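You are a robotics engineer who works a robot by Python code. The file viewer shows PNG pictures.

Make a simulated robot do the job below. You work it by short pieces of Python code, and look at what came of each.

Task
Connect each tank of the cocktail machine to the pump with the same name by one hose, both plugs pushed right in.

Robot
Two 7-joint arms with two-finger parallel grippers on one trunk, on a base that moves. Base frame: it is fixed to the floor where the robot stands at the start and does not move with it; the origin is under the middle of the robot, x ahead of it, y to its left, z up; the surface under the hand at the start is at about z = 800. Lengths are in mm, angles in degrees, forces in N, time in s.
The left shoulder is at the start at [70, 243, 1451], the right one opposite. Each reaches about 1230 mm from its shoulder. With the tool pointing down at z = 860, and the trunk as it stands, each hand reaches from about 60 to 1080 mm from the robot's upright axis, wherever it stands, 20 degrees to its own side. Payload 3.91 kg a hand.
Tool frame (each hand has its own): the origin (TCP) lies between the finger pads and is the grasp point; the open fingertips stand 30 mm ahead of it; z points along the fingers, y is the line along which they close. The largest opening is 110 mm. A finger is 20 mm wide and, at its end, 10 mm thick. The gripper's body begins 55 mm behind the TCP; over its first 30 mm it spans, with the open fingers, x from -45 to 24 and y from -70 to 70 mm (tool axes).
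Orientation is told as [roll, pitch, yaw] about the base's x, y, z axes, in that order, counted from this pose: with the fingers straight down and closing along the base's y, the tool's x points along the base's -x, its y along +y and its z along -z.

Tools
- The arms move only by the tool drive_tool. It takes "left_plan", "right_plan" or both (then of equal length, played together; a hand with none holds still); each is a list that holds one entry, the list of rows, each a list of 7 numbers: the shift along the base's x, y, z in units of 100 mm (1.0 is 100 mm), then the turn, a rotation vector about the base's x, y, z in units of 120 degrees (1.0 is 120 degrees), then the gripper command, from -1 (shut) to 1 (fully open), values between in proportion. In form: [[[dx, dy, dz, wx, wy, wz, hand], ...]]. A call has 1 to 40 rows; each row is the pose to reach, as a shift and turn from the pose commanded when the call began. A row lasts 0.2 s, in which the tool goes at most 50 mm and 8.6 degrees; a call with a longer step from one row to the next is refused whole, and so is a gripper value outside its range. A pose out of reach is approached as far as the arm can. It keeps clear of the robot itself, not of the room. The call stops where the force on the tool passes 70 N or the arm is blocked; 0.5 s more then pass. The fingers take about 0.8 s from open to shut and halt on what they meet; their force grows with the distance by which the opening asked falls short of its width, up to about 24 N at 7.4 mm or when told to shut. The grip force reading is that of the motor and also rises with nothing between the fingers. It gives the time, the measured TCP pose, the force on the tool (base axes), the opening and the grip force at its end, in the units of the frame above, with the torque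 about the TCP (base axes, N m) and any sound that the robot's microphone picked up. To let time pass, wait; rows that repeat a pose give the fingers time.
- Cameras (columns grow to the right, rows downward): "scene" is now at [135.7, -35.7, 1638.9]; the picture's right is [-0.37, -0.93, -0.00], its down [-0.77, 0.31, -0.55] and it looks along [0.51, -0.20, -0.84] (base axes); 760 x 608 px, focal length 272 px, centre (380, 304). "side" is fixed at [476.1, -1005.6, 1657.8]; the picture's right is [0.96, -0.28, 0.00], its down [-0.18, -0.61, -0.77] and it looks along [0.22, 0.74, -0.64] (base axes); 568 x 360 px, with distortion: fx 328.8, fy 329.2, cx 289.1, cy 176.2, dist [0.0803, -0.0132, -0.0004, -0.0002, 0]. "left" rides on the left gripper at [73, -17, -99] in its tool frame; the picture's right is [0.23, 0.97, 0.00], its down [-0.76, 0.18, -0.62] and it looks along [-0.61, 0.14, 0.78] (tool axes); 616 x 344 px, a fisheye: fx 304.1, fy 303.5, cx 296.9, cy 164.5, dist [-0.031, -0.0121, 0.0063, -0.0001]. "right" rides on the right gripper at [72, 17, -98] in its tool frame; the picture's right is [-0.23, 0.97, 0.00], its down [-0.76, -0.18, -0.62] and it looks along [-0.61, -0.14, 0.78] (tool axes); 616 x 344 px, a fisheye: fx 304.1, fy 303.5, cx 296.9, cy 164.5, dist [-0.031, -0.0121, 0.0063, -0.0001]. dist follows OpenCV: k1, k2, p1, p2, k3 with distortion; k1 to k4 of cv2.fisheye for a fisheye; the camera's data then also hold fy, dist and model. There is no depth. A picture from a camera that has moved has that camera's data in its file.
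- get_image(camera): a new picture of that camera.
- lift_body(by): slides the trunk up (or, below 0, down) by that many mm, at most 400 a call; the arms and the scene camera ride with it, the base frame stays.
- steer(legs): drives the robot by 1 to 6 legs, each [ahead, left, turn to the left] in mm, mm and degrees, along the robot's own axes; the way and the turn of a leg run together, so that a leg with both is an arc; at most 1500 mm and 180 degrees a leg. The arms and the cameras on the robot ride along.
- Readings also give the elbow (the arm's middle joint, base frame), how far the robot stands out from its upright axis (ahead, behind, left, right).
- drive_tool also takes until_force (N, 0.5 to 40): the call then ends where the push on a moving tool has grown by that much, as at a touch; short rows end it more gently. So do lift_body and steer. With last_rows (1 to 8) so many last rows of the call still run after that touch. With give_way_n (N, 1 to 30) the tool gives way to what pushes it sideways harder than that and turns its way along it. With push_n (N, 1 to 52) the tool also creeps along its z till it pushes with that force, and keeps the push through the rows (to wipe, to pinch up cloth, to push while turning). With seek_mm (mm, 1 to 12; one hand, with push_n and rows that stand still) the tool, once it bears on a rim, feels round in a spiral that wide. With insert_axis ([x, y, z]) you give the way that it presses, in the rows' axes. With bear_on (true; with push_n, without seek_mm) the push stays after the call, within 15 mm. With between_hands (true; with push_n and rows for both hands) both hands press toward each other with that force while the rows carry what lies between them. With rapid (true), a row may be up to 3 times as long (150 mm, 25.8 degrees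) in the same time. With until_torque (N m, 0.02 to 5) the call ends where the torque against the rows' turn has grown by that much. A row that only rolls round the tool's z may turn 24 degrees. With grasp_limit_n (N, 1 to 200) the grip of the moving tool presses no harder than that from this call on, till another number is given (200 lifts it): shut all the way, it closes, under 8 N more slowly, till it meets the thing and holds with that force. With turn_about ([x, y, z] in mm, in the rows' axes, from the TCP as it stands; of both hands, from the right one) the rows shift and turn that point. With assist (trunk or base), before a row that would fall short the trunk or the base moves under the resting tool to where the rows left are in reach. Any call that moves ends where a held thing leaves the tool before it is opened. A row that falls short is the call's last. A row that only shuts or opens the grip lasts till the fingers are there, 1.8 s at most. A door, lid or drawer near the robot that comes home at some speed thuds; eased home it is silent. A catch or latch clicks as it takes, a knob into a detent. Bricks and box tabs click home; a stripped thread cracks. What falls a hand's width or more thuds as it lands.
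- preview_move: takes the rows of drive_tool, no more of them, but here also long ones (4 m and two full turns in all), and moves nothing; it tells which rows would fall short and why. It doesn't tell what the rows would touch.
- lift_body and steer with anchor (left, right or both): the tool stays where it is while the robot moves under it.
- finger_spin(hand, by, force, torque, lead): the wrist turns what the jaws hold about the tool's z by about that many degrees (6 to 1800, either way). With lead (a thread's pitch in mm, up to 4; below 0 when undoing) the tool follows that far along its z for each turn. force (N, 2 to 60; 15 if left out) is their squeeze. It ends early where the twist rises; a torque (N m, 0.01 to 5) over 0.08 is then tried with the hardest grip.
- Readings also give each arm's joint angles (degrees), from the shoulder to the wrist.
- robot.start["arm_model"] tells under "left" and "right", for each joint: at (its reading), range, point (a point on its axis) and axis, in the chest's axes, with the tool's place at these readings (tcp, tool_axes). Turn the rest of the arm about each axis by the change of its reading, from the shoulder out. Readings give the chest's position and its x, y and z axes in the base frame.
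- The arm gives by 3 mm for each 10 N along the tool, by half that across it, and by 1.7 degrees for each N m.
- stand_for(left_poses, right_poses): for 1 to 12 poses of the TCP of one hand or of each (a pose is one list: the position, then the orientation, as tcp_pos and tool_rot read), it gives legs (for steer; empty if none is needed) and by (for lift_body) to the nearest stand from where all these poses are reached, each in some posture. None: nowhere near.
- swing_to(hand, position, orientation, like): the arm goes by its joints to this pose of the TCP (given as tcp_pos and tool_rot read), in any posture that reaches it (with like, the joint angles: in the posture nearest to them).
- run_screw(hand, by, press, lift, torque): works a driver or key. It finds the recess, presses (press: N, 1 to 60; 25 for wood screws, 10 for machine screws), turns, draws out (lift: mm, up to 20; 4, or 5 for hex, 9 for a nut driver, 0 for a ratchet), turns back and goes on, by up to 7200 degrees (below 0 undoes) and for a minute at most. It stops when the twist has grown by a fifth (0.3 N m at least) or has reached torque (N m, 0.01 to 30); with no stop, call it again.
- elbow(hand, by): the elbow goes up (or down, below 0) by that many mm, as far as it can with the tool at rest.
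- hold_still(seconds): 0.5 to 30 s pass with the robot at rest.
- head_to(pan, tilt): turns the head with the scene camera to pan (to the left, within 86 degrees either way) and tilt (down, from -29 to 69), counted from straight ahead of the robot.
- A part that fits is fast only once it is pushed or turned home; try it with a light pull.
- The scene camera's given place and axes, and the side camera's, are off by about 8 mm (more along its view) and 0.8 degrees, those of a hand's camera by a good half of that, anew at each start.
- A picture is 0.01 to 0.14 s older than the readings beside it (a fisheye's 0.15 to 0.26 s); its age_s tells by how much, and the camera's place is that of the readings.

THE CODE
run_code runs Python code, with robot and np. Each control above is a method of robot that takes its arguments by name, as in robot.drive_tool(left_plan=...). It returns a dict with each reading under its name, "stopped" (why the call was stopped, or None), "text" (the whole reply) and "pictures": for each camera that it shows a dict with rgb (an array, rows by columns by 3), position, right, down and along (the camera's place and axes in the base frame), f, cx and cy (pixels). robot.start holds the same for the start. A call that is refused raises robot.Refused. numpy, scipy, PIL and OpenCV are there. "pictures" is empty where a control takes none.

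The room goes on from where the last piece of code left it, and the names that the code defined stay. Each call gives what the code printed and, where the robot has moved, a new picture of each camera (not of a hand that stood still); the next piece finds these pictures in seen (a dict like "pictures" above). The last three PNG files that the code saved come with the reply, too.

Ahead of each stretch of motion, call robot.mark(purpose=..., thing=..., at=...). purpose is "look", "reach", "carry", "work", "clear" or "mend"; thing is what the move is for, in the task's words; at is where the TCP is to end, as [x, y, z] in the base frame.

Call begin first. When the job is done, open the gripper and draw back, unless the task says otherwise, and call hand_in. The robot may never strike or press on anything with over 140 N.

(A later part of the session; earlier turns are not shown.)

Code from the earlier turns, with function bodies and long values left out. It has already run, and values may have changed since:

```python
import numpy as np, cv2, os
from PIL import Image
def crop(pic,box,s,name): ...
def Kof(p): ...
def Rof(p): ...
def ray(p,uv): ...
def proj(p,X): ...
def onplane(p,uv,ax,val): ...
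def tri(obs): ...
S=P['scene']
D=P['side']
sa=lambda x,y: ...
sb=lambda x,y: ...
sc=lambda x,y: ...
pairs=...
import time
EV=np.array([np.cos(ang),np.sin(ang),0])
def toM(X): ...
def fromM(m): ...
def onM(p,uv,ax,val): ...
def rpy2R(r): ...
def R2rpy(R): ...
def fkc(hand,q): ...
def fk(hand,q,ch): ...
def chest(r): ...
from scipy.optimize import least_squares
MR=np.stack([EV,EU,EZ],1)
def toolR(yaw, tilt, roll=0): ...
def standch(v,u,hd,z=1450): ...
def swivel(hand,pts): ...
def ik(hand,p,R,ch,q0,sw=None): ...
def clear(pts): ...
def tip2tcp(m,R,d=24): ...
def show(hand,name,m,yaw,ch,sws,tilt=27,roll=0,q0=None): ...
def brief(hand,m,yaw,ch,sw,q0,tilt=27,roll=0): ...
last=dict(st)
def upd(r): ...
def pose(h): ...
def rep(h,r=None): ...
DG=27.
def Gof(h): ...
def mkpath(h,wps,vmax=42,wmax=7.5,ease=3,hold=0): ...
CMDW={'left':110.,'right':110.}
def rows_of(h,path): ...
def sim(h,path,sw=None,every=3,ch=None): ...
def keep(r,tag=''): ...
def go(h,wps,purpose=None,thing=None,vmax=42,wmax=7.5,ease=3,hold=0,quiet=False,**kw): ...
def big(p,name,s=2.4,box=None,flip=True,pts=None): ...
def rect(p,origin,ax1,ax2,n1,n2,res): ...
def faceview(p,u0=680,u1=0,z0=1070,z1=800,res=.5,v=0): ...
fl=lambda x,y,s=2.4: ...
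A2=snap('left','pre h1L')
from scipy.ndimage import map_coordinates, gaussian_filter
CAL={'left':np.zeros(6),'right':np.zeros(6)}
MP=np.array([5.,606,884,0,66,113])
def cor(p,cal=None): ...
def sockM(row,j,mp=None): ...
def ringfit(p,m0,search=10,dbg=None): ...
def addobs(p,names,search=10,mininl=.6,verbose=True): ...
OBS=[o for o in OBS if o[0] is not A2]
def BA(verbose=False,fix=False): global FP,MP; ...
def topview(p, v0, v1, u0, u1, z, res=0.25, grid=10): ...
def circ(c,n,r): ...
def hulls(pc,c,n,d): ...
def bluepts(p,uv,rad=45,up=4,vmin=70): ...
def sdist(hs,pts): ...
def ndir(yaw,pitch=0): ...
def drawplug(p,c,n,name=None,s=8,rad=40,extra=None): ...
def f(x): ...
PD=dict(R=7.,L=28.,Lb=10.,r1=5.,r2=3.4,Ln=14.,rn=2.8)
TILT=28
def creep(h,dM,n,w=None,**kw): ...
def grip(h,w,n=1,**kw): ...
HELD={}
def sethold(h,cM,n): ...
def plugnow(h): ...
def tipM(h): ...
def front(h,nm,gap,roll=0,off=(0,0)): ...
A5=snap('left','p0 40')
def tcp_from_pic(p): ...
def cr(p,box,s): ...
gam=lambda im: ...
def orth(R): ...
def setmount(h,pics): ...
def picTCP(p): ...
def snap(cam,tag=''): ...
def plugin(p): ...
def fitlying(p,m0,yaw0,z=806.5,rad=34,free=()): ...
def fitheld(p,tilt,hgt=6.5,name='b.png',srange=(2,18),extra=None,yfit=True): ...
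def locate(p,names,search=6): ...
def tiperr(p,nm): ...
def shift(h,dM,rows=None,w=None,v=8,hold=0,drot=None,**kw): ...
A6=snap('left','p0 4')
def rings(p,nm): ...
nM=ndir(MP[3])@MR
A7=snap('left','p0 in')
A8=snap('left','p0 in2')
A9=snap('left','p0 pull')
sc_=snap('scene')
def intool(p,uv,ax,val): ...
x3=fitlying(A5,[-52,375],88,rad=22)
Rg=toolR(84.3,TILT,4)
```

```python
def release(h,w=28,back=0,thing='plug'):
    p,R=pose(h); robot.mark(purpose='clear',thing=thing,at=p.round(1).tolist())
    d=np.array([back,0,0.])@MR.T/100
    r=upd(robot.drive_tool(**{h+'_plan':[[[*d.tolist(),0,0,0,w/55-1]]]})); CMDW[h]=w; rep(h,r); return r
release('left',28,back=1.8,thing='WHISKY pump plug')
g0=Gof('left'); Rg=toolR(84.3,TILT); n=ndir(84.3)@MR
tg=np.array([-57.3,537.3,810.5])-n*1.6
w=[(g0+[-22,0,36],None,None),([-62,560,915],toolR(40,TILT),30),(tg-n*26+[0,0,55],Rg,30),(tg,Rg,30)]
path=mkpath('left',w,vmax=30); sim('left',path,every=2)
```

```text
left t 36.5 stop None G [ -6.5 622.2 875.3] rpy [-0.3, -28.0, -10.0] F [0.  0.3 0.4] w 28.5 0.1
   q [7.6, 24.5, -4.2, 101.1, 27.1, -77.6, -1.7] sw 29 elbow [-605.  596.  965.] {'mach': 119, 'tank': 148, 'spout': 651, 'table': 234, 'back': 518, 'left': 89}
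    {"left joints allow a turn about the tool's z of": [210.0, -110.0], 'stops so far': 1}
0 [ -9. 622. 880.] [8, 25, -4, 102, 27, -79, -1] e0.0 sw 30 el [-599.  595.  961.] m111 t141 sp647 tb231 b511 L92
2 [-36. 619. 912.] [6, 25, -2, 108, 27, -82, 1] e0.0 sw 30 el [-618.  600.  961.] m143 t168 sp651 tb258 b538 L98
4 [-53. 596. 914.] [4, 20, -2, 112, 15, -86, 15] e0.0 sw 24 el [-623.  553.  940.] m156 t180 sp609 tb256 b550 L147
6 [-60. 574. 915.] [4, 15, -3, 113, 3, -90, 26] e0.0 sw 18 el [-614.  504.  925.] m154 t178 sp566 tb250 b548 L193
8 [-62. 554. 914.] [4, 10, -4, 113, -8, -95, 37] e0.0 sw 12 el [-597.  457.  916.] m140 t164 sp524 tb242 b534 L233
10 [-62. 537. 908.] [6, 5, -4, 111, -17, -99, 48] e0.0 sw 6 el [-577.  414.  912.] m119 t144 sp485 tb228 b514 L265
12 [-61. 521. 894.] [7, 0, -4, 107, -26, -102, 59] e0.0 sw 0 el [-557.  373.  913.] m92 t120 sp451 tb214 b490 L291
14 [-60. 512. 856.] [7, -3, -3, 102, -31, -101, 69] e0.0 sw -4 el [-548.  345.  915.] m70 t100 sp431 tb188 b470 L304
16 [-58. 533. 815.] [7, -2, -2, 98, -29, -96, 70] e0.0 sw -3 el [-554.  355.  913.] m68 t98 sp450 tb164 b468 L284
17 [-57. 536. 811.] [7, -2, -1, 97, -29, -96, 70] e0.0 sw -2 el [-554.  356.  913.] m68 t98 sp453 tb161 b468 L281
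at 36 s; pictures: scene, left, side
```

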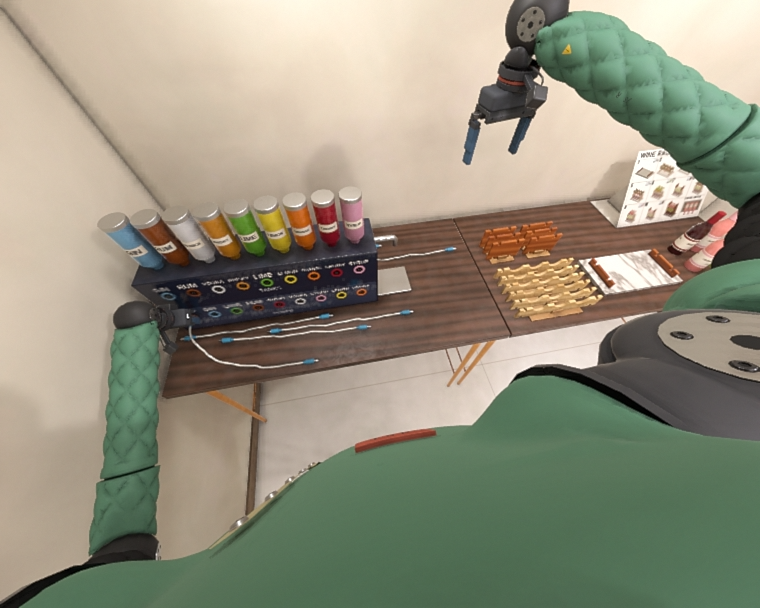

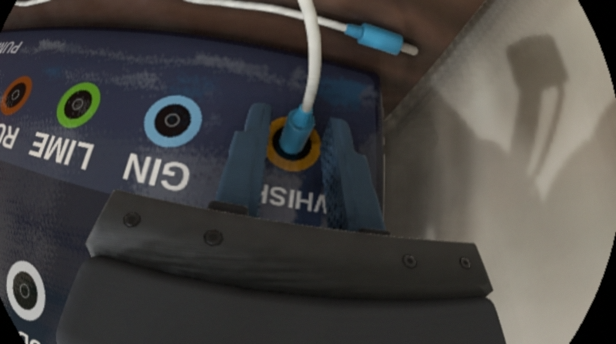

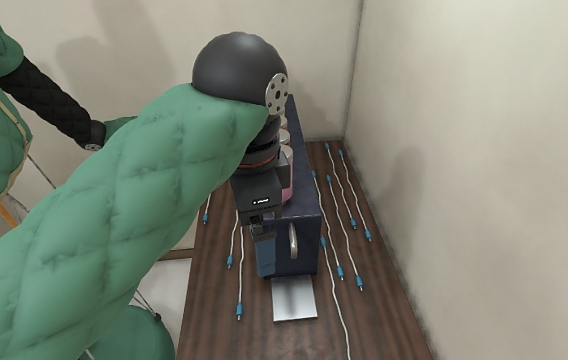

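```python
PLUGGED=['p0']
def handpts(h,w):
    sy=-1 if h=='left' else 1; pts=[]
    for z in (-55,-75,-112):
        for x in (-24,22):
            for y in np.linspace(-57.5,57.5,7): pts.append([x,y,z])
        for y in (-25,0,25): pts.append([-45,y,z])
    for s in (-1,1):
        for x in (-10,10):
            pts+= [[x,s*(w/2+8),30],[x,s*(w/2+10),10],[x,s*(w/2+15),5],[x,s*(w/2+15),-55],[x,s*w/2,30]]
    cam=np.array([80,sy*18,-107.])
    for d in np.ndindex(2,2,2): pts.append(cam+np.array([8,0,-8])+(np.array(d)*2-1)*20)
    for a in np.linspace(0,2*np.pi,12,endpoint=False): pts.append([42*np.cos(a),42*np.sin(a),-135])
    return np.array(pts,float)
def hclear(h,g,R,w):
    t=g-R[:,2]*DG; M=toM(t+handpts(h,w)@R.T); wr=toM(t-R[:,2]*190)
    a=np.radians(MP[3]); M=M.copy(); M[:,0]-=MP[0]-a*(M[:,1]-340); wr[0]-=MP[0]-a*(wr[1]-340)
    def box(lo,hi):
        f=lambda X:np.linalg.norm(np.maximum(np.maximum(np.array(lo)-X,X-np.array(hi)),0),axis=-1)
        return min(f(M).min(),f(wr)-50)
    pl=[box([-36,sockM(n[0],int(n[1]))[1]-7,sockM(n[0],int(n[1]))[2]-7],[0,sockM(n[0],int(n[1]))[1]+7,sockM(n[0],int(n[1]))[2]+7]) for n in PLUGGED]
    return dict(m=box([0,0,0],[152,680,1060]),t=box([28,22,0],[95,655,1228]),sp=box([60,-105,980],[95,0,1045]),pl=min(pl),z=M[:,2].min()-800,L=min(715-M[:,1].max(),665-wr[1]),b=min(WALL-M[:,0].max(),WALL-50-wr[0]))
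WALL=395
def sim(h,path,sw=None,every=3,ch=None,q=None):
    ch0=chest(last); q0=np.array(last[h+'_joint angles'],float)
    off=pose(h)[0]-fk(h,q0,ch0)[0]; ch=ch or ch0; q=q0 if q is None else np.array(q,float)
    for i,(g,Rr,w) in enumerate(path):
        q,e=ik(h,g-Rr[:,2]*DG-off,Rr,ch,q,sw)
        if i%every==0 or i==len(path)-1:
            pts=fk(h,q,ch)[2]+off*np.array([0,0,.2,.3,.6,1,1])[:,None]; c=clear(pts); hc=hclear(h,g,Rr,w)
            print(i,toM(g).round().astype(int).tolist(),q.round().astype(int).tolist(),'e%.0f'%e,'sw',round(swivel(h,pts)),toM(pts[3]).round().astype(int).tolist(),'arm m%d t%d sp%d tb%d b%d L%d'%(c['mach'],c['tank'],c['spout'],c['table'],c['back'],c['left']),'hand',' '.join('%s%d'%kv for kv in hc.items() if kv[1]<60))
    return q
sim('left',path,every=2);
```

```text
0 [-9, 622, 880] [8, 25, -4, 102, 27, -79, -1] e0 sw 29 [-605, 597, 965] arm m111 t141 sp647 tb232 b511 L92 hand m8 t36 pl6 L34
2 [-36, 619, 912] [6, 25, -2, 108, 27, -82, 1] e0 sw 30 [-624, 601, 965] arm m143 t168 sp651 tb260 b538 L98 hand m34 pl29 L38
4 [-53, 596, 914] [4, 20, -2, 112, 15, -86, 15] e0 sw 24 [-629, 554, 944] arm m156 t180 sp609 tb258 b550 L147 hand m45 pl40
6 [-60, 574, 915] [4, 15, -3, 113, 3, -90, 26] e0 sw 18 [-620, 506, 929] arm m154 t178 sp566 tb252 b548 L193 hand m48 pl52
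8 [-62, 554, 914] [4, 10, -4, 113, -8, -95, 37] e0 sw 11 [-603, 459, 920] arm m140 t164 sp524 tb244 b534 L233 hand m41
10 [-62, 537, 908] [6, 5, -4, 111, -17, -99, 48] e0 sw 6 [-583, 415, 916] arm m119 t144 sp485 tb231 b514 L265 hand m29 t57
12 [-61, 521, 894] [7, 0, -4, 107, -26, -102, 59] e0 sw 0 [-563, 374, 917] arm m92 t120 sp451 tb216 b490 L291 hand m18 t46
14 [-60, 512, 856] [7, -3, -3, 102, -31, -101, 69] e0 sw -4 [-554, 346, 918] arm m70 t100 sp431 tb190 b470 L304 hand m11 t39 z49
16 [-58, 533, 815] [7, -2, -2, 98, -29, -96, 70] e0 sw -3 [-560, 356, 917] arm m68 t98 sp450 tb166 b468 L284 hand m10 t38 z8
17 [-57, 536, 811] [7, -2, -1, 97, -29, -96, 70] e0 sw -2 [-560, 357, 917] arm m68 t98 sp453 tb163 b468 L281 hand m10 t38 z3
at 36 s; pictures: none, as the robot has not moved
```

```python
r=go('left',w,'reach','second hose, left plug',vmax=30,hold=1)
def fitedge(p,m0,yaw0,z=806.5,rng=5,yr=8):
    """lying plug by edge search; returns v,u,yaw"""
    pc=cor(p); im=np.sqrt(np.stack([gaussian_filter(p['rgb'][...,k].astype(float),.6) for k in range(3)],-1))
    bl=(im[...,2]+im[...,1])/2-im[...,0]
    def score(x):
        c=fromM([x[0],x[1],z]); n=ndir(x[2]); hs=hulls(pc,c,n,PD)
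        P_=hs[0][:,0,:].astype(float); Q=np.r_[P_,P_[:1]]; s=np.r_[0,np.cumsum(np.linalg.norm(np.diff(Q,axis=0),axis=1))]
        t=np.linspace(0,s[-1],60,endpoint=False); uv=np.c_[np.interp(t,s,Q[:,0]),np.interp(t,s,Q[:,1])]
        d=np.roll(uv,-1,0)-np.roll(uv,1,0); nn=np.c_[d[:,1],-d[:,0]]; nn/=np.linalg.norm(nn,axis=1)[:,None]
        if ((uv-uv.mean(0))*nn).sum()<0: nn=-nn
        ok=sdist(hs[1:2],uv)<-.5
        g=map_coordinates(bl,(uv-nn*.9)[:,::-1].T,order=1)-map_coordinates(bl,(uv+nn*1.1)[:,::-1].T,order=1)
        return g[ok].mean()
    best=max(([m0[0]+a,m0[1]+b,yaw0] for a in np.arange(-rng,rng+.1,1.25) for b in np.arange(-rng,rng+.1,1.25)),key=score)
    from scipy.optimize import minimize
    s=minimize(lambda x:-score(x),best,method='Nelder-Mead',options=dict(initial_simplex=np.array(best)+np.r_[np.zeros((1,3)),np.diag([1,1,yr/2])],xatol=.05,fatol=1e-3))
    print('plug',s.x.round(1),'score %.2f'%-s.fun); return s.x
def checkpick(h,m0,yaw0,z=806.5,name='b.png',rng=5):
    p=snap(h,'pick'); x=fitedge(p,m0,yaw0,z,rng); t,R=p['tcp']; G=toM(t+R[:,2]*DG); n=ndir(x[2])@MR
    d=np.array([x[0],x[1],G[2]])-n*1.6-G; xx=-R[:,0]@MR
    print('needed shift',d,'along %.1f'%(d@n),'yaw diff %.1f'%((x[2]-np.degrees(np.arctan2(xx[1],xx[0]))+180)%360-180),'G',G)
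    drawplug(p,fromM([x[0],x[1],z]),ndir(x[2]),name,s=7,rad=60); return p,x,d
B1,x,d=checkpick('left',[-57.3,537.3],84.3)
```

```text
left t 40.3 stop None G [-58.  534.9 810. ] rpy [0.3, -28.1, 73.6] F [0.  0.5 0.2] w 29.4 0.0
   q [6.8, -2.2, -0.9, 97.6, -29.0, -95.3, 69.5] sw -3 elbow [-562.  352.  920.] {'mach': 77, 'tank': 107, 'spout': 457, 'table': 167, 'back': 477, 'left': 279}
    {"left joints allow a turn about the tool's z of": [310.0, -20.0], 'stops so far': 1}
plug [-57.4 533.6  84.4] score 1.41
needed shift [ 1.5 -2.6  0. ] along -2.4 yaw diff 0.6 G [-59.  534.6 810.4]
at 40 s; pictures: scene, left, side, b.png
```

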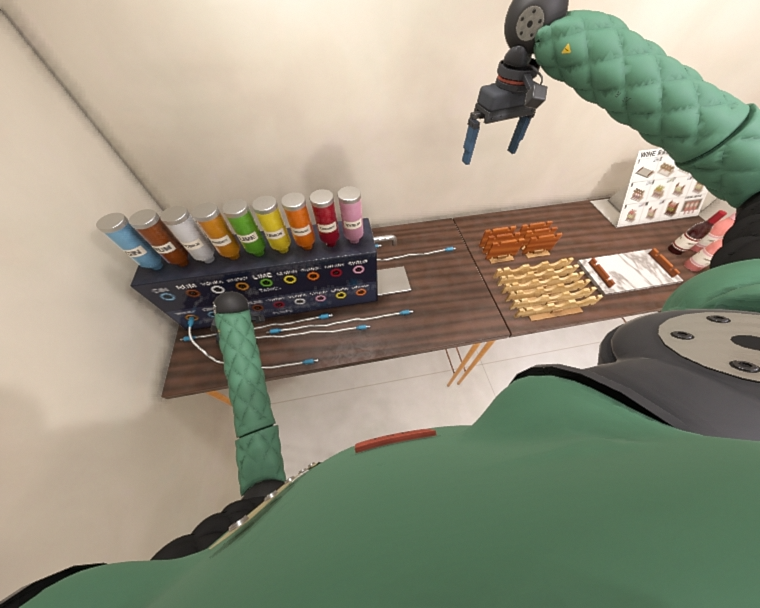

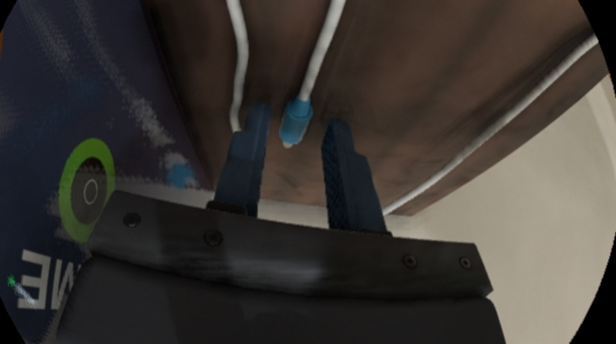

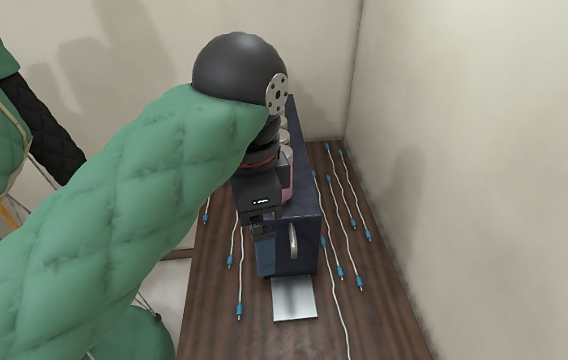

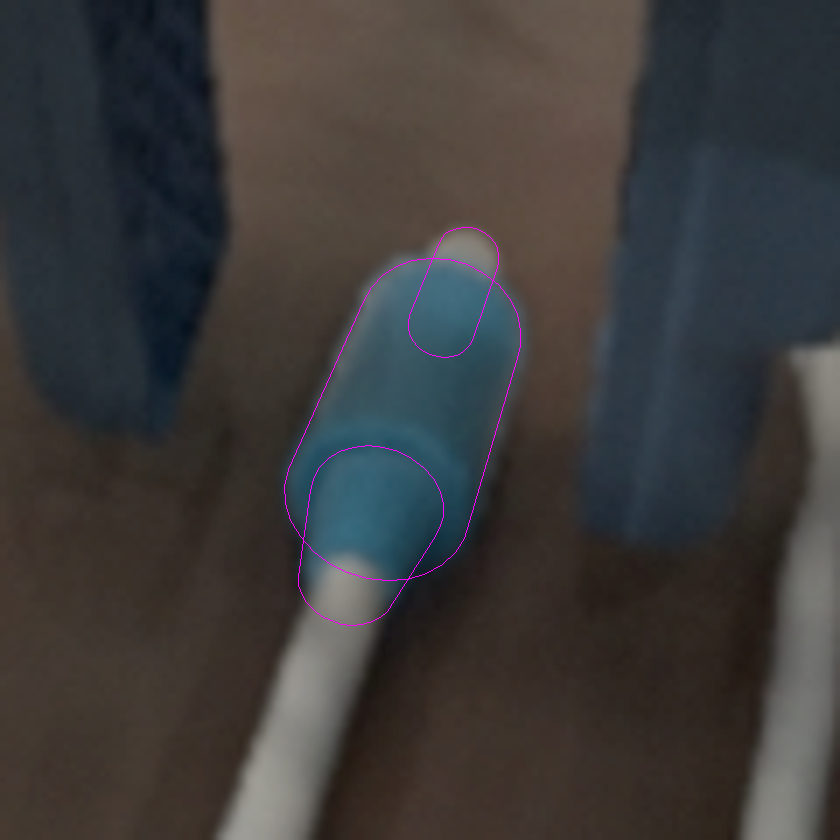

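```python
def touch(h,d,w=None,depth=7):
    rows=[]; w=CMDW[h] if w is None else w
    for i in range(depth+1):
        s=min(1,(i+1)/2); dd=np.array([d[0]*s,d[1]*s,-(i+1)*depth/(depth+1)])@MR.T/100
        rows.append([*dd.tolist(),0,0,0,w/55-1])
    r=upd(robot.drive_tool(**{h+'_plan':[rows]},until_force=2.5)); CMDW[h]=w; rep(h); return r
touch('left',[1,-1.5,0])
B2=snap('left','touch'); t,R=B2['tcp']; zt=(t+R@np.array([10,0,30.]))[2]; print('table by corner',zt)
x=fitedge(B2,x[:2],x[2],zt+6.5); G=toM(t+R[:,2]*DG); print('plug ahead of G',(np.array([x[0],x[1],G[2]])-G)@(ndir(x[2])@MR))
grip('left',0,1)
B3=snap('left','held')
Image.fromarray(np.hstack([drawplug(B2,fromM([x[0],x[1],zt+6.5]),ndir(x[2]),s=10,rad=36),fitheld(B3,28.1,name=None)])).save('b.png')
```

```text
left t 42.1 stop stopped in row 6 (left hand): the force on the tool changed by as much as was asked; the commanded pose now lies on the row's line, as far along as the tool got G [-56.8 534.  808.1] rpy [0.2, -28.0, 73.7] F [0.4 1.  0.9] w 29.4 0.0
   q [6.9, -2.3, -1.0, 97.1, -29.0, -94.9, 69.7] sw -3 elbow [-562.  352.  917.] {'mach': 75, 'tank': 105, 'spout': 455, 'table': 165, 'back': 475, 'left': 280}
table by corner 800.1846692206036
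plug [-57.6 539.6  84.6] score 1.33
plug ahead of G 4.816313161726129
left t 42.9 stop None G [-55.8 534.5 807.9] rpy [0.2, -28.0, 73.6] F [-0.5  0.1 -0.5] w 12.6 23.7
   q [6.9, -2.3, -0.9, 97.1, -29.0, -95.0, 69.6] sw -3 elbow [-562.  352.  917.] {'mach': 76, 'tank': 106, 'spout': 456, 'table': 165, 'back': 476, 'left': 279}
    {'left_mean force': [0.47, -0.45, 0.58], 'right_mean force': [0.0, -0.2, -0.04], "left joints allow a turn about the tool's z of": [310.0, -20.0], 'stops so far': 1}
held s 13.0 dy 1.0 score 7.41 [-4.5  1.  30.4]
at 43 s; pictures: scene, left, side, b.png
```

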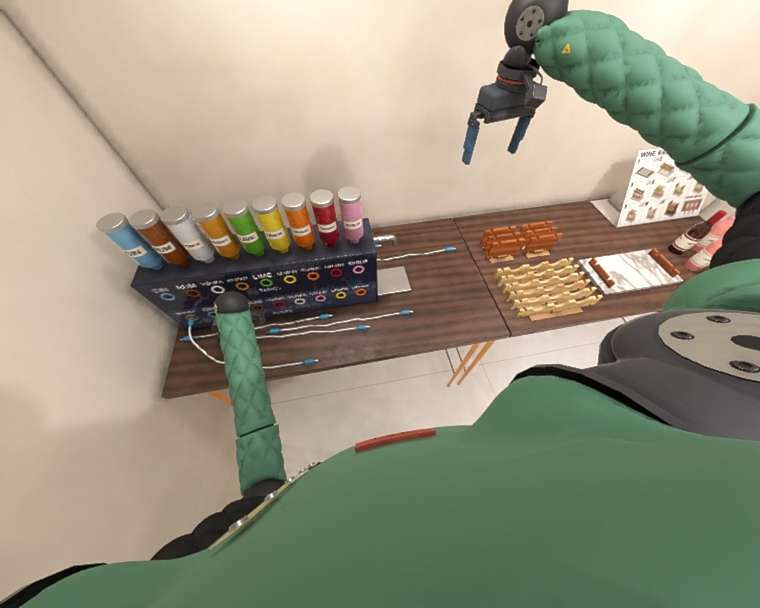

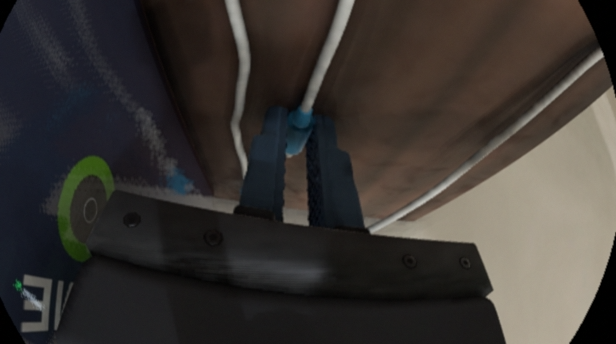

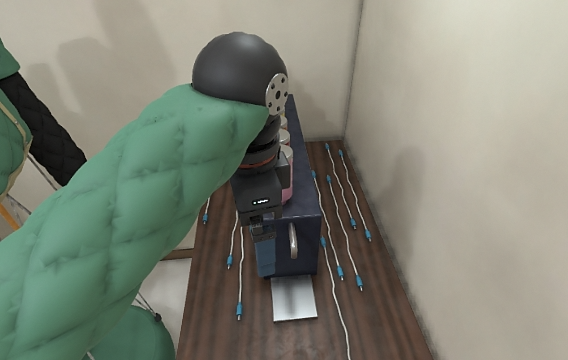

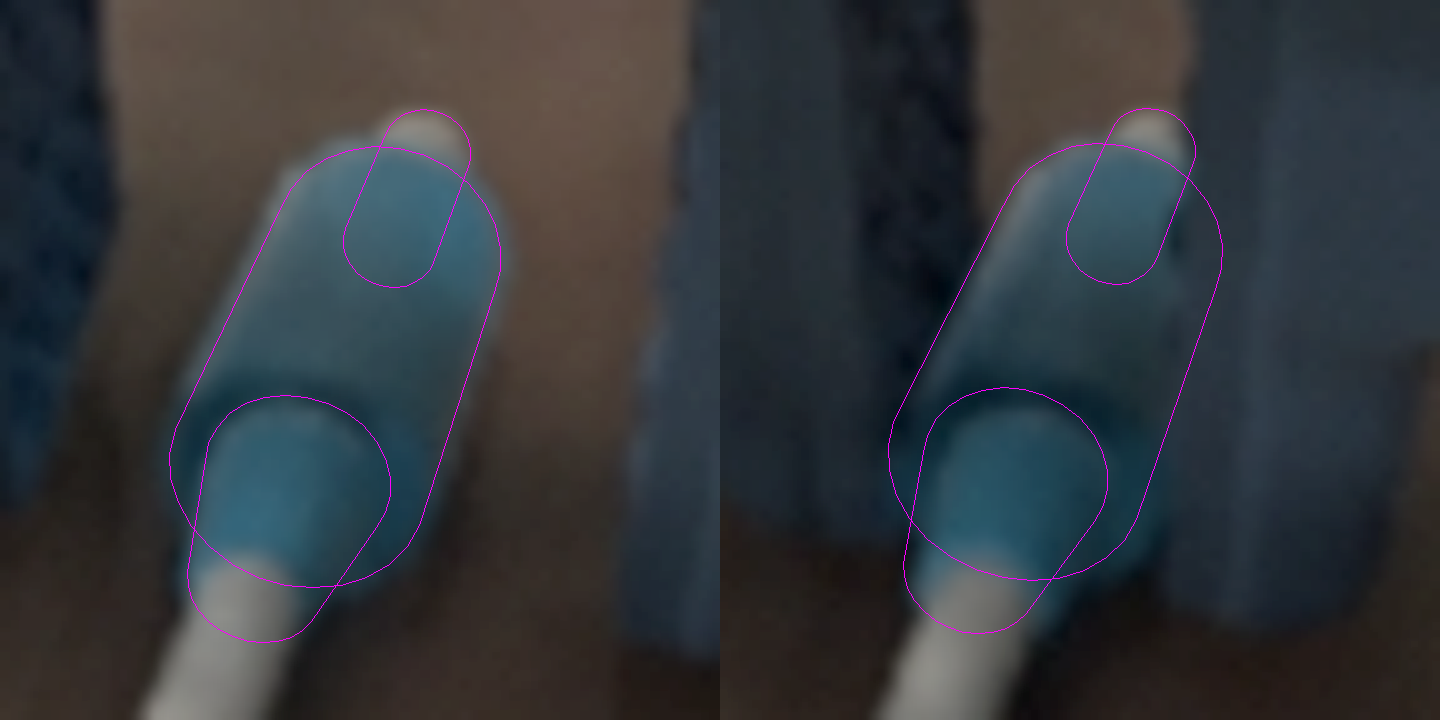

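```python
HOFF={'left':(-2.7,.25),'right':(-2.7,.25)}
def adjheld(h):
    c,n=HELD[h]; up=np.array([-n[2],0,n[0]]); c=c+n*HOFF[h][0]+up*HOFF[h][1]; c[1]=0; HELD[h]=(c,n)
adjheld('left')
def neigh(nm): j=int(nm[1]); return [r+str(k) for r in 'pt' for k in range(max(0,j-3),min(9,j+4)) if r+str(k)!=nm and (r==nm[0] or (r=='p' and abs(k-j)<3))]
def aim(h,nm,name='b.png',names=None):
    p=snap(h,'aim '+nm); locate(p,names or neigh(nm)); e=tiperr(p,nm)
    drawplug(p,*plugin(p),name,s=8,rad=50,extra=rings(p,nm)); return p,e
g,R=front('left','p1',9); g0=Gof('left')
w=[(g0+[-1,3,40],toolR(80,TILT),None),([-54,548,876],toolR(35,TILT),None),(g+[-12,0,0],R,None),(g,R,None)]
path=mkpath('left',w,vmax=30); sim('left',path,every=3)
r=go('left',w,'carry','GIN hose to the GIN pump',vmax=30,hold=1)
B4,e=aim('left','p1')
```

```text
0 [-56, 535, 814] [7, -2, -1, 98, -29, -96, 69] e0 sw -3 [-558, 355, 917] arm m67 t97 sp452 tb165 b467 L281 hand m8 t36 z6
3 [-56, 541, 863] [6, 2, -3, 105, -22, -96, 57] e0 sw 3 [-574, 390, 915] arm m93 t123 sp472 tb200 b493 L269 hand m16 t44 z55
6 [-55, 546, 874] [4, 9, -5, 109, -9, -91, 41] e0 sw 11 [-607, 448, 917] arm m125 t155 sp507 tb216 b525 L243 hand m32
9 [-53, 549, 876] [2, 16, -6, 110, 5, -85, 24] e0 sw 20 [-632, 512, 930] arm m146 t176 sp548 tb227 b546 L203 hand m48 pl57
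12 [-47, 552, 875] [3, 23, -8, 109, 22, -80, 7] e0 sw 29 [-641, 575, 953] arm m149 t179 sp587 tb234 b549 L140 hand m45 pl55
14 [-30, 552, 875] [5, 24, -9, 107, 23, -79, 4] e0 sw 29 [-625, 581, 956] arm m132 t162 sp587 tb230 b532 L134 hand m28 t56 pl50
left t 46.1 stop None G [-32.1 553.3 873.1] rpy [0.3, -27.8, -10.2] F [-0.4 -0.8 -0.4] w 12.6 24.1
   q [4.6, 23.6, -8.7, 107.4, 22.7, -78.8, 4.6] sw 29 elbow [-627.  582.  956.] {'mach': 144, 'tank': 173, 'spout': 592, 'table': 236, 'back': 543, 'left': 133}
    {"left joints allow a turn about the tool's z of": [270.0, -100.0], 'stops so far': 1}
  p0 [ 0.  -1.3  2.5] inl 0.81 [10.9 16.8]
  p2 [0.  1.2 2.7] inl 1.00 [10.8 16.9]
  p3 [0.  2.7 2.7] inl 0.99 [10.8 16.9]
  p4 [0.  4.4 2.7] inl 0.98 [10.8 17. ]
shift [-3.3  -0.33 -1.13] res [-0.0, 0.2, 0.2, -0.0, -0.0, -0.1, -0.2, -0.2]
tip - socket [-13.84   0.03  -1.62] yaw 0.6 pitch -0.4
at 46 s; pictures: scene, left, side, b.png
```

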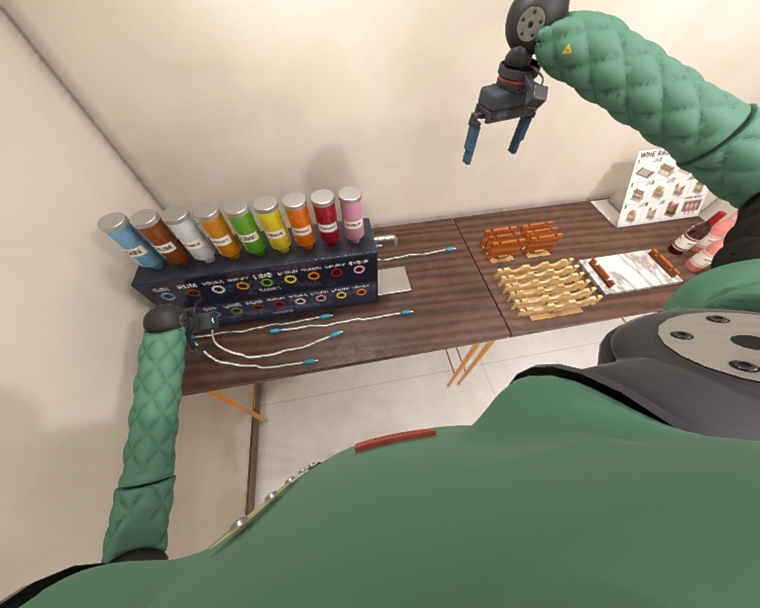

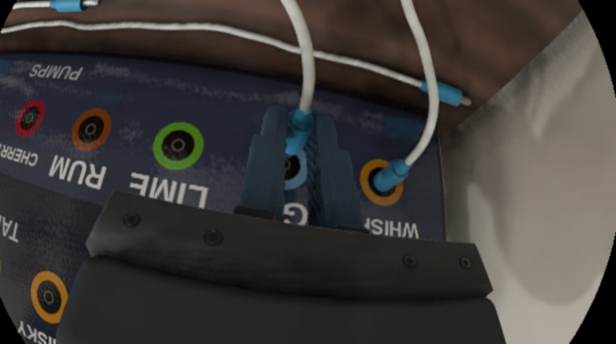

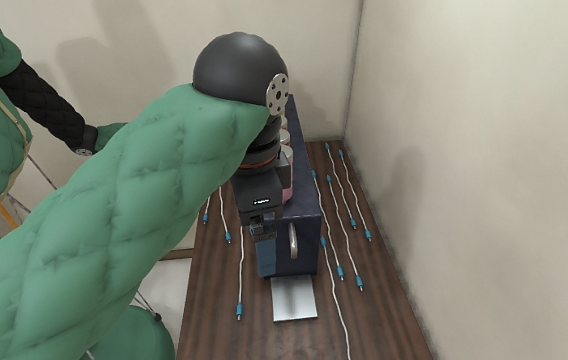

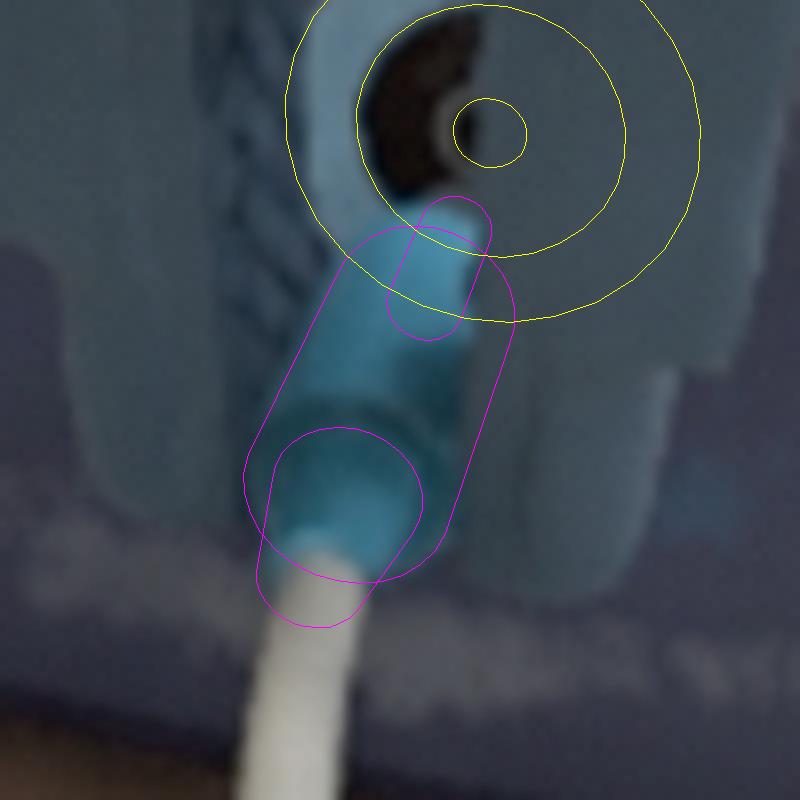

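```python
_snap=snap
def snap(cam,tag=''):
    time.sleep(.35); return _snap(cam,tag)
B5,e=aim('left','p1')
```

```text
p0 [ 0.  -1.3  2.5] inl 0.81 [10.9 16.8]
  p2 [0.  1.2 2.7] inl 1.00 [10.8 16.9]
  p3 [0.  2.7 2.7] inl 0.99 [10.8 16.9]
  p4 [0.  4.4 2.8] inl 0.99 [10.8 17. ]
shift [-3.3  -0.33 -1.14] res [-0.0, 0.2, 0.2, -0.0, -0.1, -0.1, -0.2, -0.2]
tip - socket [-13.83   0.03  -1.62] yaw 0.6 pitch -0.4
at 46 s; pictures: b.png
```

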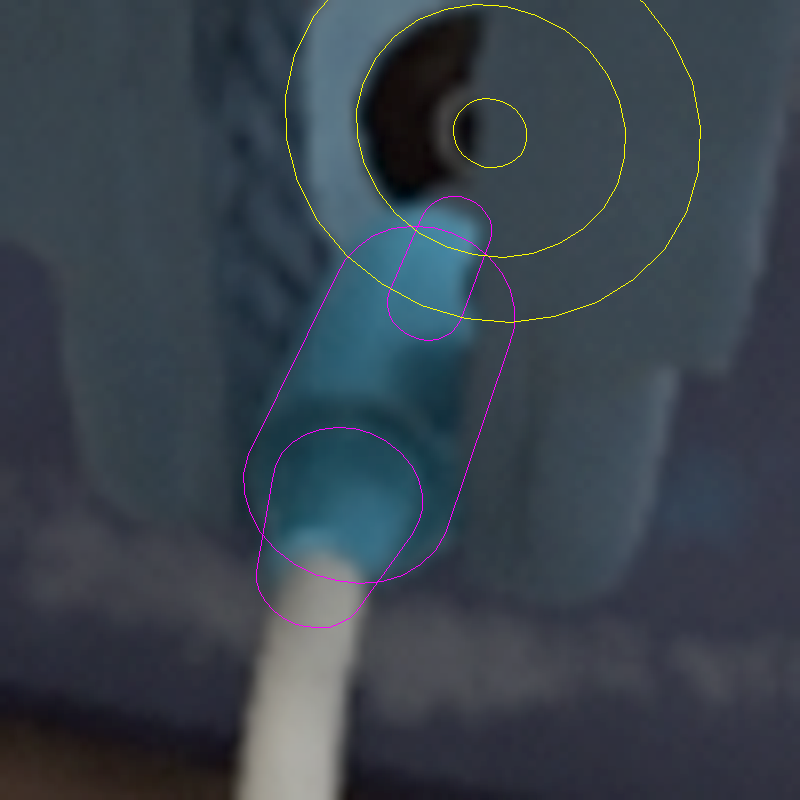

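```python
snap=_snap
def enter(h,e,thing,depth=9.,uf=6):
    nM=ndir(MP[3])@MR; w=CMDW[h]; rows=[]
    gap=-e[0]; lat=np.array([0,-e[1],-e[2]])+nM*[0,1,0]*0
    a=max(gap-4,1.0); pts=[nM*a*s+lat*min(1,s*1.5) for s in (.35,.7,1)]
    rest=gap+depth-a; n=int(np.ceil(rest/1.8)); pts+=[nM*(a+rest*(i+1)/n)+lat for i in range(n)]
    rows=[[*(p@MR.T/100).tolist(),0,0,0,w/55-1] for p in pts]
    robot.mark(purpose='work',thing=thing,at=(pose(h)[0]+EV*(gap+14)).round(1).tolist())
    r=upd(robot.drive_tool(**{h+'_plan':[rows]},until_force=uf)); rep(h,r); return r
r=enter('left',e,'push the plug into the GIN pump')
B6,e=aim('left','p1')
```

```text
left t 48.7 stop stopped in row 10 (left hand): the force on the tool changed by as much as was asked; the commanded pose now lies on the row's line, as far along as the tool got G [-13.4 552.6 876.3] rpy [0.2, -28.0, -10.7] F [-0.5  3.8  0.1] w 12.5 24.2
   q [6.6, 23.2, -9.4, 105.5, 22.7, -78.7, 4.2] sw 29 elbow [-611.  578.  958.] {'mach': 126, 'tank': 156, 'spout': 587, 'table': 233, 'back': 526, 'left': 134}
    {"left joints allow a turn about the tool's z of": [260.0, -100.0], 'stops so far': 1, 'stopped in row 10 (left hand)': "the force on the tool changed by as much as was asked; the commanded pose now lies on the row's line, as far along as the tool got"}
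  p0 [0.  1.8 0.7] inl 0.83 [11.2 17.2]
  p2 [0.  0.5 0.8] inl 1.00 [11.1 17.4]
  p3 [0.  0.1 0.7] inl 1.00 [11.1 17.4]
  p4 [ 0.  -0.2  0.7] inl 0.91 [11.1 17.3]
shift [ 1.13 -1.   -1.31] res [-0.2, 0.0, 0.1, -0.0, 0.0, 0.0, -0.1, -0.0]
tip - socket [8.34 0.15 0.2 ] yaw 0.4 pitch -0.0
at 49 s; pictures: scene, left, side, b.png
```

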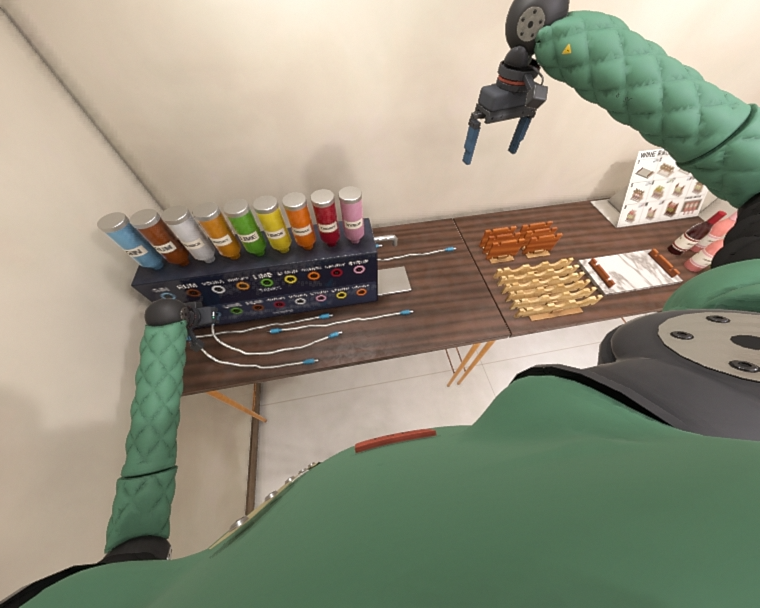

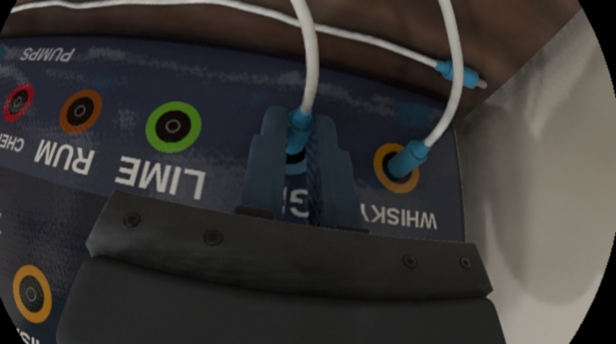

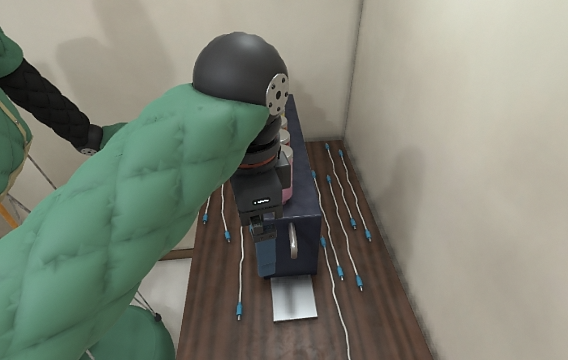

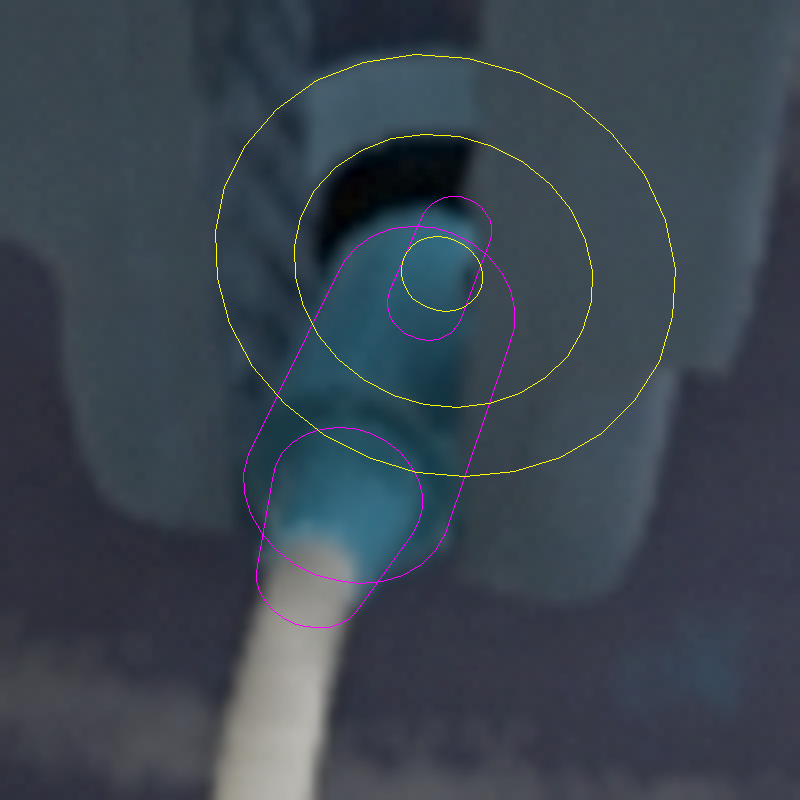

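```python
def Fof(h,r=None):
    f=r.get(h+'_mean force') if r else None
    return np.array(f if f is not None else last[h+'_contact_force'])@MR
def press(h,e,extra=5.,uf=22):
    nM=ndir(MP[3])@MR; F=Fof(h); d=nM*(14-e[0]+extra)+np.array([0,np.clip(F[1]*.12,-.6,.6),np.clip(F[2]*.12,-.6,.6)])
    n=int(np.ceil(np.linalg.norm(d)/1.5)); return creep(h,d,n,until_force=uf)
def pull(h,want=3.5):
    nM=ndir(MP[3])@MR; F=Fof(h); return shift(h,-nM*((want-F[0])/2.8),rows=3,hold=2)
r=press('left',e)
if 'snap' in str(r.get('heard')):
    r=pull('left'); B7,e=aim('left','p1')
```

```text
left t 50.6 stop None G [ -7.5 552.  875.6] rpy [0.3, -27.2, -10.7] F [-13.4   1.4  -1.9] w 12.5 24.0
   q [7.7, 23.0, -9.9, 104.4, 22.8, -79.5, 4.1] sw 29 elbow [-600.  580.  961.] {'mach': 118, 'tank': 148, 'spout': 584, 'table': 232, 'back': 518, 'left': 135}
    {"left joints allow a turn about the tool's z of": [260.0, -100.0], 'heard': 'snap', 'stops so far': 1}
left t 51.7 stop None G [ -7.1 552.7 875. ] rpy [0.3, -28.2, -10.6] F [ 5.4  0.  -2.3] w 12.5 24.0
   q [7.0, 23.1, -9.6, 105.0, 22.8, -78.4, 4.1] sw 29 elbow [-607.  577.  961.] {'mach': 121, 'tank': 151, 'spout': 585, 'table': 232, 'back': 521, 'left': 134}
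    {'left_mean force': [4.86, 0.17, -2.43], 'right_mean force': [-0.04, -0.11, 0.16], "left joints allow a turn about the tool's z of": [260.0, -100.0], 'stops so far': 1}
  p0 [ 0.  -0.2 -0.4] inl 0.83 [11.1 17.1]
  p2 [ 0.  -0.5 -0.1] inl 1.00 [11.  17.3]
  p3 [ 0.  -0.6 -0. ] inl 1.00 [11.  17.3]
  p4 [ 0.  -0.5  0. ] inl 0.94 [10.9 17.5]
shift [0.25 0.41 0.01] res [-0.1, 0.4, 0.1, -0.0, 0.0, -0.2, -0.0, -0.2]
tip - socket [13.76  0.11 -0.12] yaw 0.3 pitch -0.0
at 52 s; pictures: scene, left, side, b.png
```

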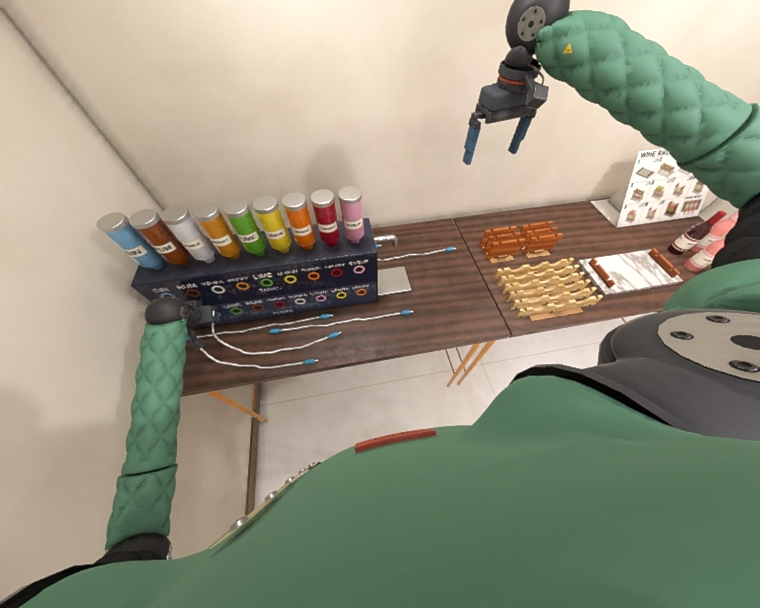

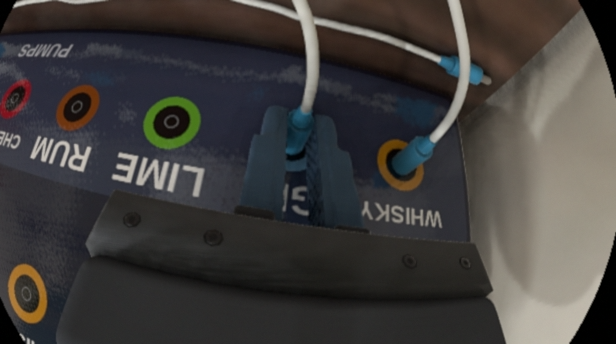

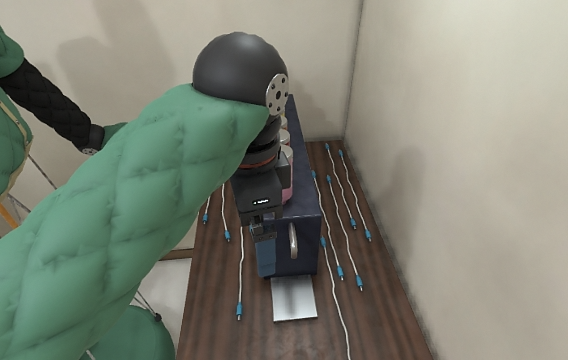

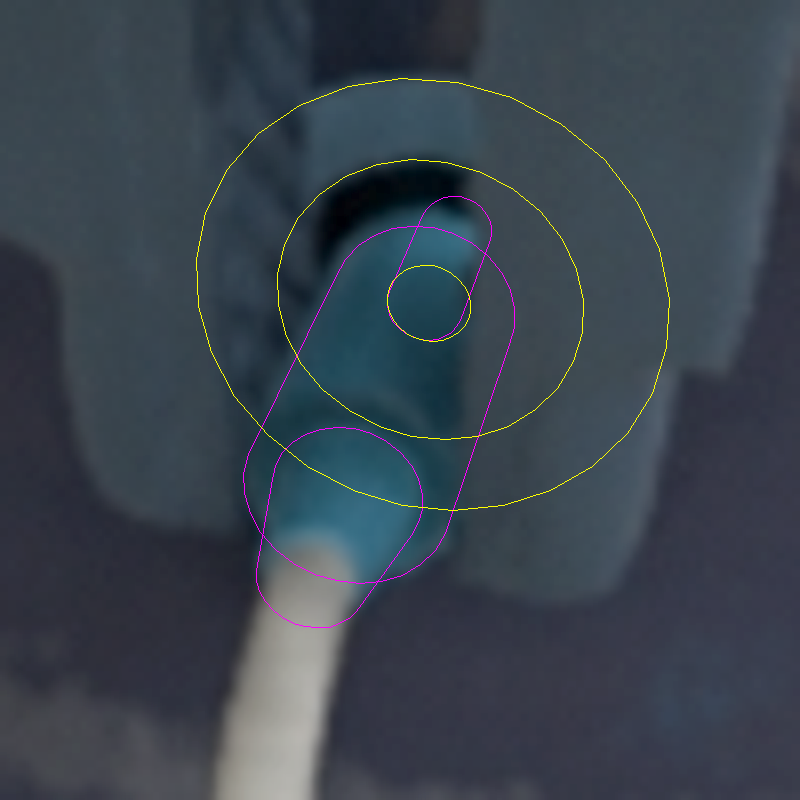

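```python
release('left',28,back=1.6,thing='GIN pump plug'); PLUGGED.append('p1')
up_=[(143,587),(253,571),(363,554),(471,538),(578,522),(682,506),(785,490),(886,475),(985,460)]
lo_=[(208,681),(306,665),(403,649),(499,634),(593,619),(686,604),(778,589),(868,575),(957,561)]
S0=dict(S,cam='scene'); D0=dict(D,cam='side'); CAL['scene']=np.zeros(6); CAL['side']=np.zeros(6)
known=[(sockM('t',j),sa(*up_[j])) for j in range(9)]+[(sockM('p',j),sa(*lo_[j])) for j in range(9)]
kp={'h1L':[-123.6,524,806.5],'h2L':[-57.5,535.5,806.5],'h4L':[-24,663.5,806.5]}
unk=['h1R','h2R','h3R','h3L','h4R']
def f(x):
    s=cor(S0,x[:6]); d=cor(D0,x[6:12]); e=[proj(s,fromM(m))-uv for m,uv in known]
    for k,m in kp.items(): e+=[(proj(s,fromM(m))-sa(*pairs[k][0]))*.5,(proj(d,fromM(m))-sb(*pairs[k][1]))*.5]
    for i,k in enumerate(unk):
        m=[x[12+2*i],x[13+2*i],806.5]; e+=[(proj(s,fromM(m))-sa(*pairs[k][0]))*.5,(proj(d,fromM(m))-sb(*pairs[k][1]))*.5]
    m=[MP[0]-4.7,x[22],x[23]]; e+=[(proj(s,fromM(m))-sa(*pairs['topFR'][0]))*.3,(proj(d,fromM(m))-sb(*pairs['topFR'][1]))*.3]
    sg=np.array([7,7,16,.8,.8,.8])
    return np.r_[np.ravel(e)/.3,x[:6]/sg,x[6:12]/sg]
s=least_squares(f,np.r_[np.zeros(12),-170,62,-101,72,-72,-86,-58,365,-32,193,10,1060]); x=s.x
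CAL['scene']=x[:6];CAL['side']=x[6:12]; print(x[:12],x[12:].reshape(-1,2),np.std(s.fun))
Dc=cor(D0)
for k,b in {'b1L':(612,647),'b2R':(680,765),'b2L':(574,376),'b3R':(755,805),'b3L':(635,395),'b4R':(733,572),'b4L':(628,266),'b5R':(791,617),'b5L':(683,292)}.items(): print(k,onM(Dc,sb(*b),2,806.5))
for k,b in {'tblFL':(153,268),'tblBL':(690,240),'tblF':(30,1100),'tblB':(1000,985),'trayF':(415,964),'trayB':(590,947),'botBR':(586,777)}.items(): print(k,onM(Dc,sb(*b),2,800))
print('topBR',onM(Dc,sb(606,541),2,x[23]))
sc_=snap('scene'); Image.fromarray(topview(sc_,-260,60,-160,730,806,res=.6,grid=50)).save('a.png')
x3=fitlying(A5,[-52,375],88,rad=22); print(fitedge(B5,[-53,372],88))
```

```text
left t 52.6 stop None G [ -8.5 552.9 876.1] rpy [0.0, -28.0, -10.5] F [-1.  -0.8  0.4] w 28.2 0.0
   q [7.2, 23.1, -9.5, 104.8, 23.0, -78.6, 4.0] sw 29 elbow [-604.  581.  956.] {'mach': 121, 'tank': 151, 'spout': 587, 'table': 233, 'back': 521, 'left': 134}
    {"left joints allow a turn about the tool's z of": [260.0, -100.0], 'stops so far': 1}
[-5.  -1.2 -2.4 -0.3 -0.3 -0.3 -3.8  0.2 -1.4 -0.2  0.4 -0.1] [[-169.    67.3]
 [ -98.4   78.2]
 [ -69.8  -82.6]
 [ -54.1  375.7]
 [ -28.8  200.8]
 [   7.6 1056.3]] 0.36477208110992976
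b1L [200.3 115.1 806.5]
b2R [229.3   0.8 806.5]
b2L [229.3 461.9 806.5]
b3R [275.5 -37.6 806.5]
b3L [284.9 425.5 806.5]
b4R [319.9 184.  806.5]
b4L [323.7 649.1 806.5]
b5R [354.5 130.2 806.5]
b5L [373.8 592.9 806.5]
tblFL [-210.8  711.8  800. ]
tblBL [409.  702.6 800. ]
tblF [-216.8 -176.4  800. ]
tblB [ 398.2 -176.1  800. ]
trayF [  20.8 -123.3  800. ]
trayB [ 137.9 -125.1  800. ]
botBR [158.6   2.4 800. ]
topBR [ 156.5    0.2 1056.3]
plug [-51.8 369.7  91.3] rms 1.15
plug [-48.5 375.2  86.7] score 1.04
[-48.5 375.2  86.7]
at 53 s; pictures: scene, left, side, a.png
```

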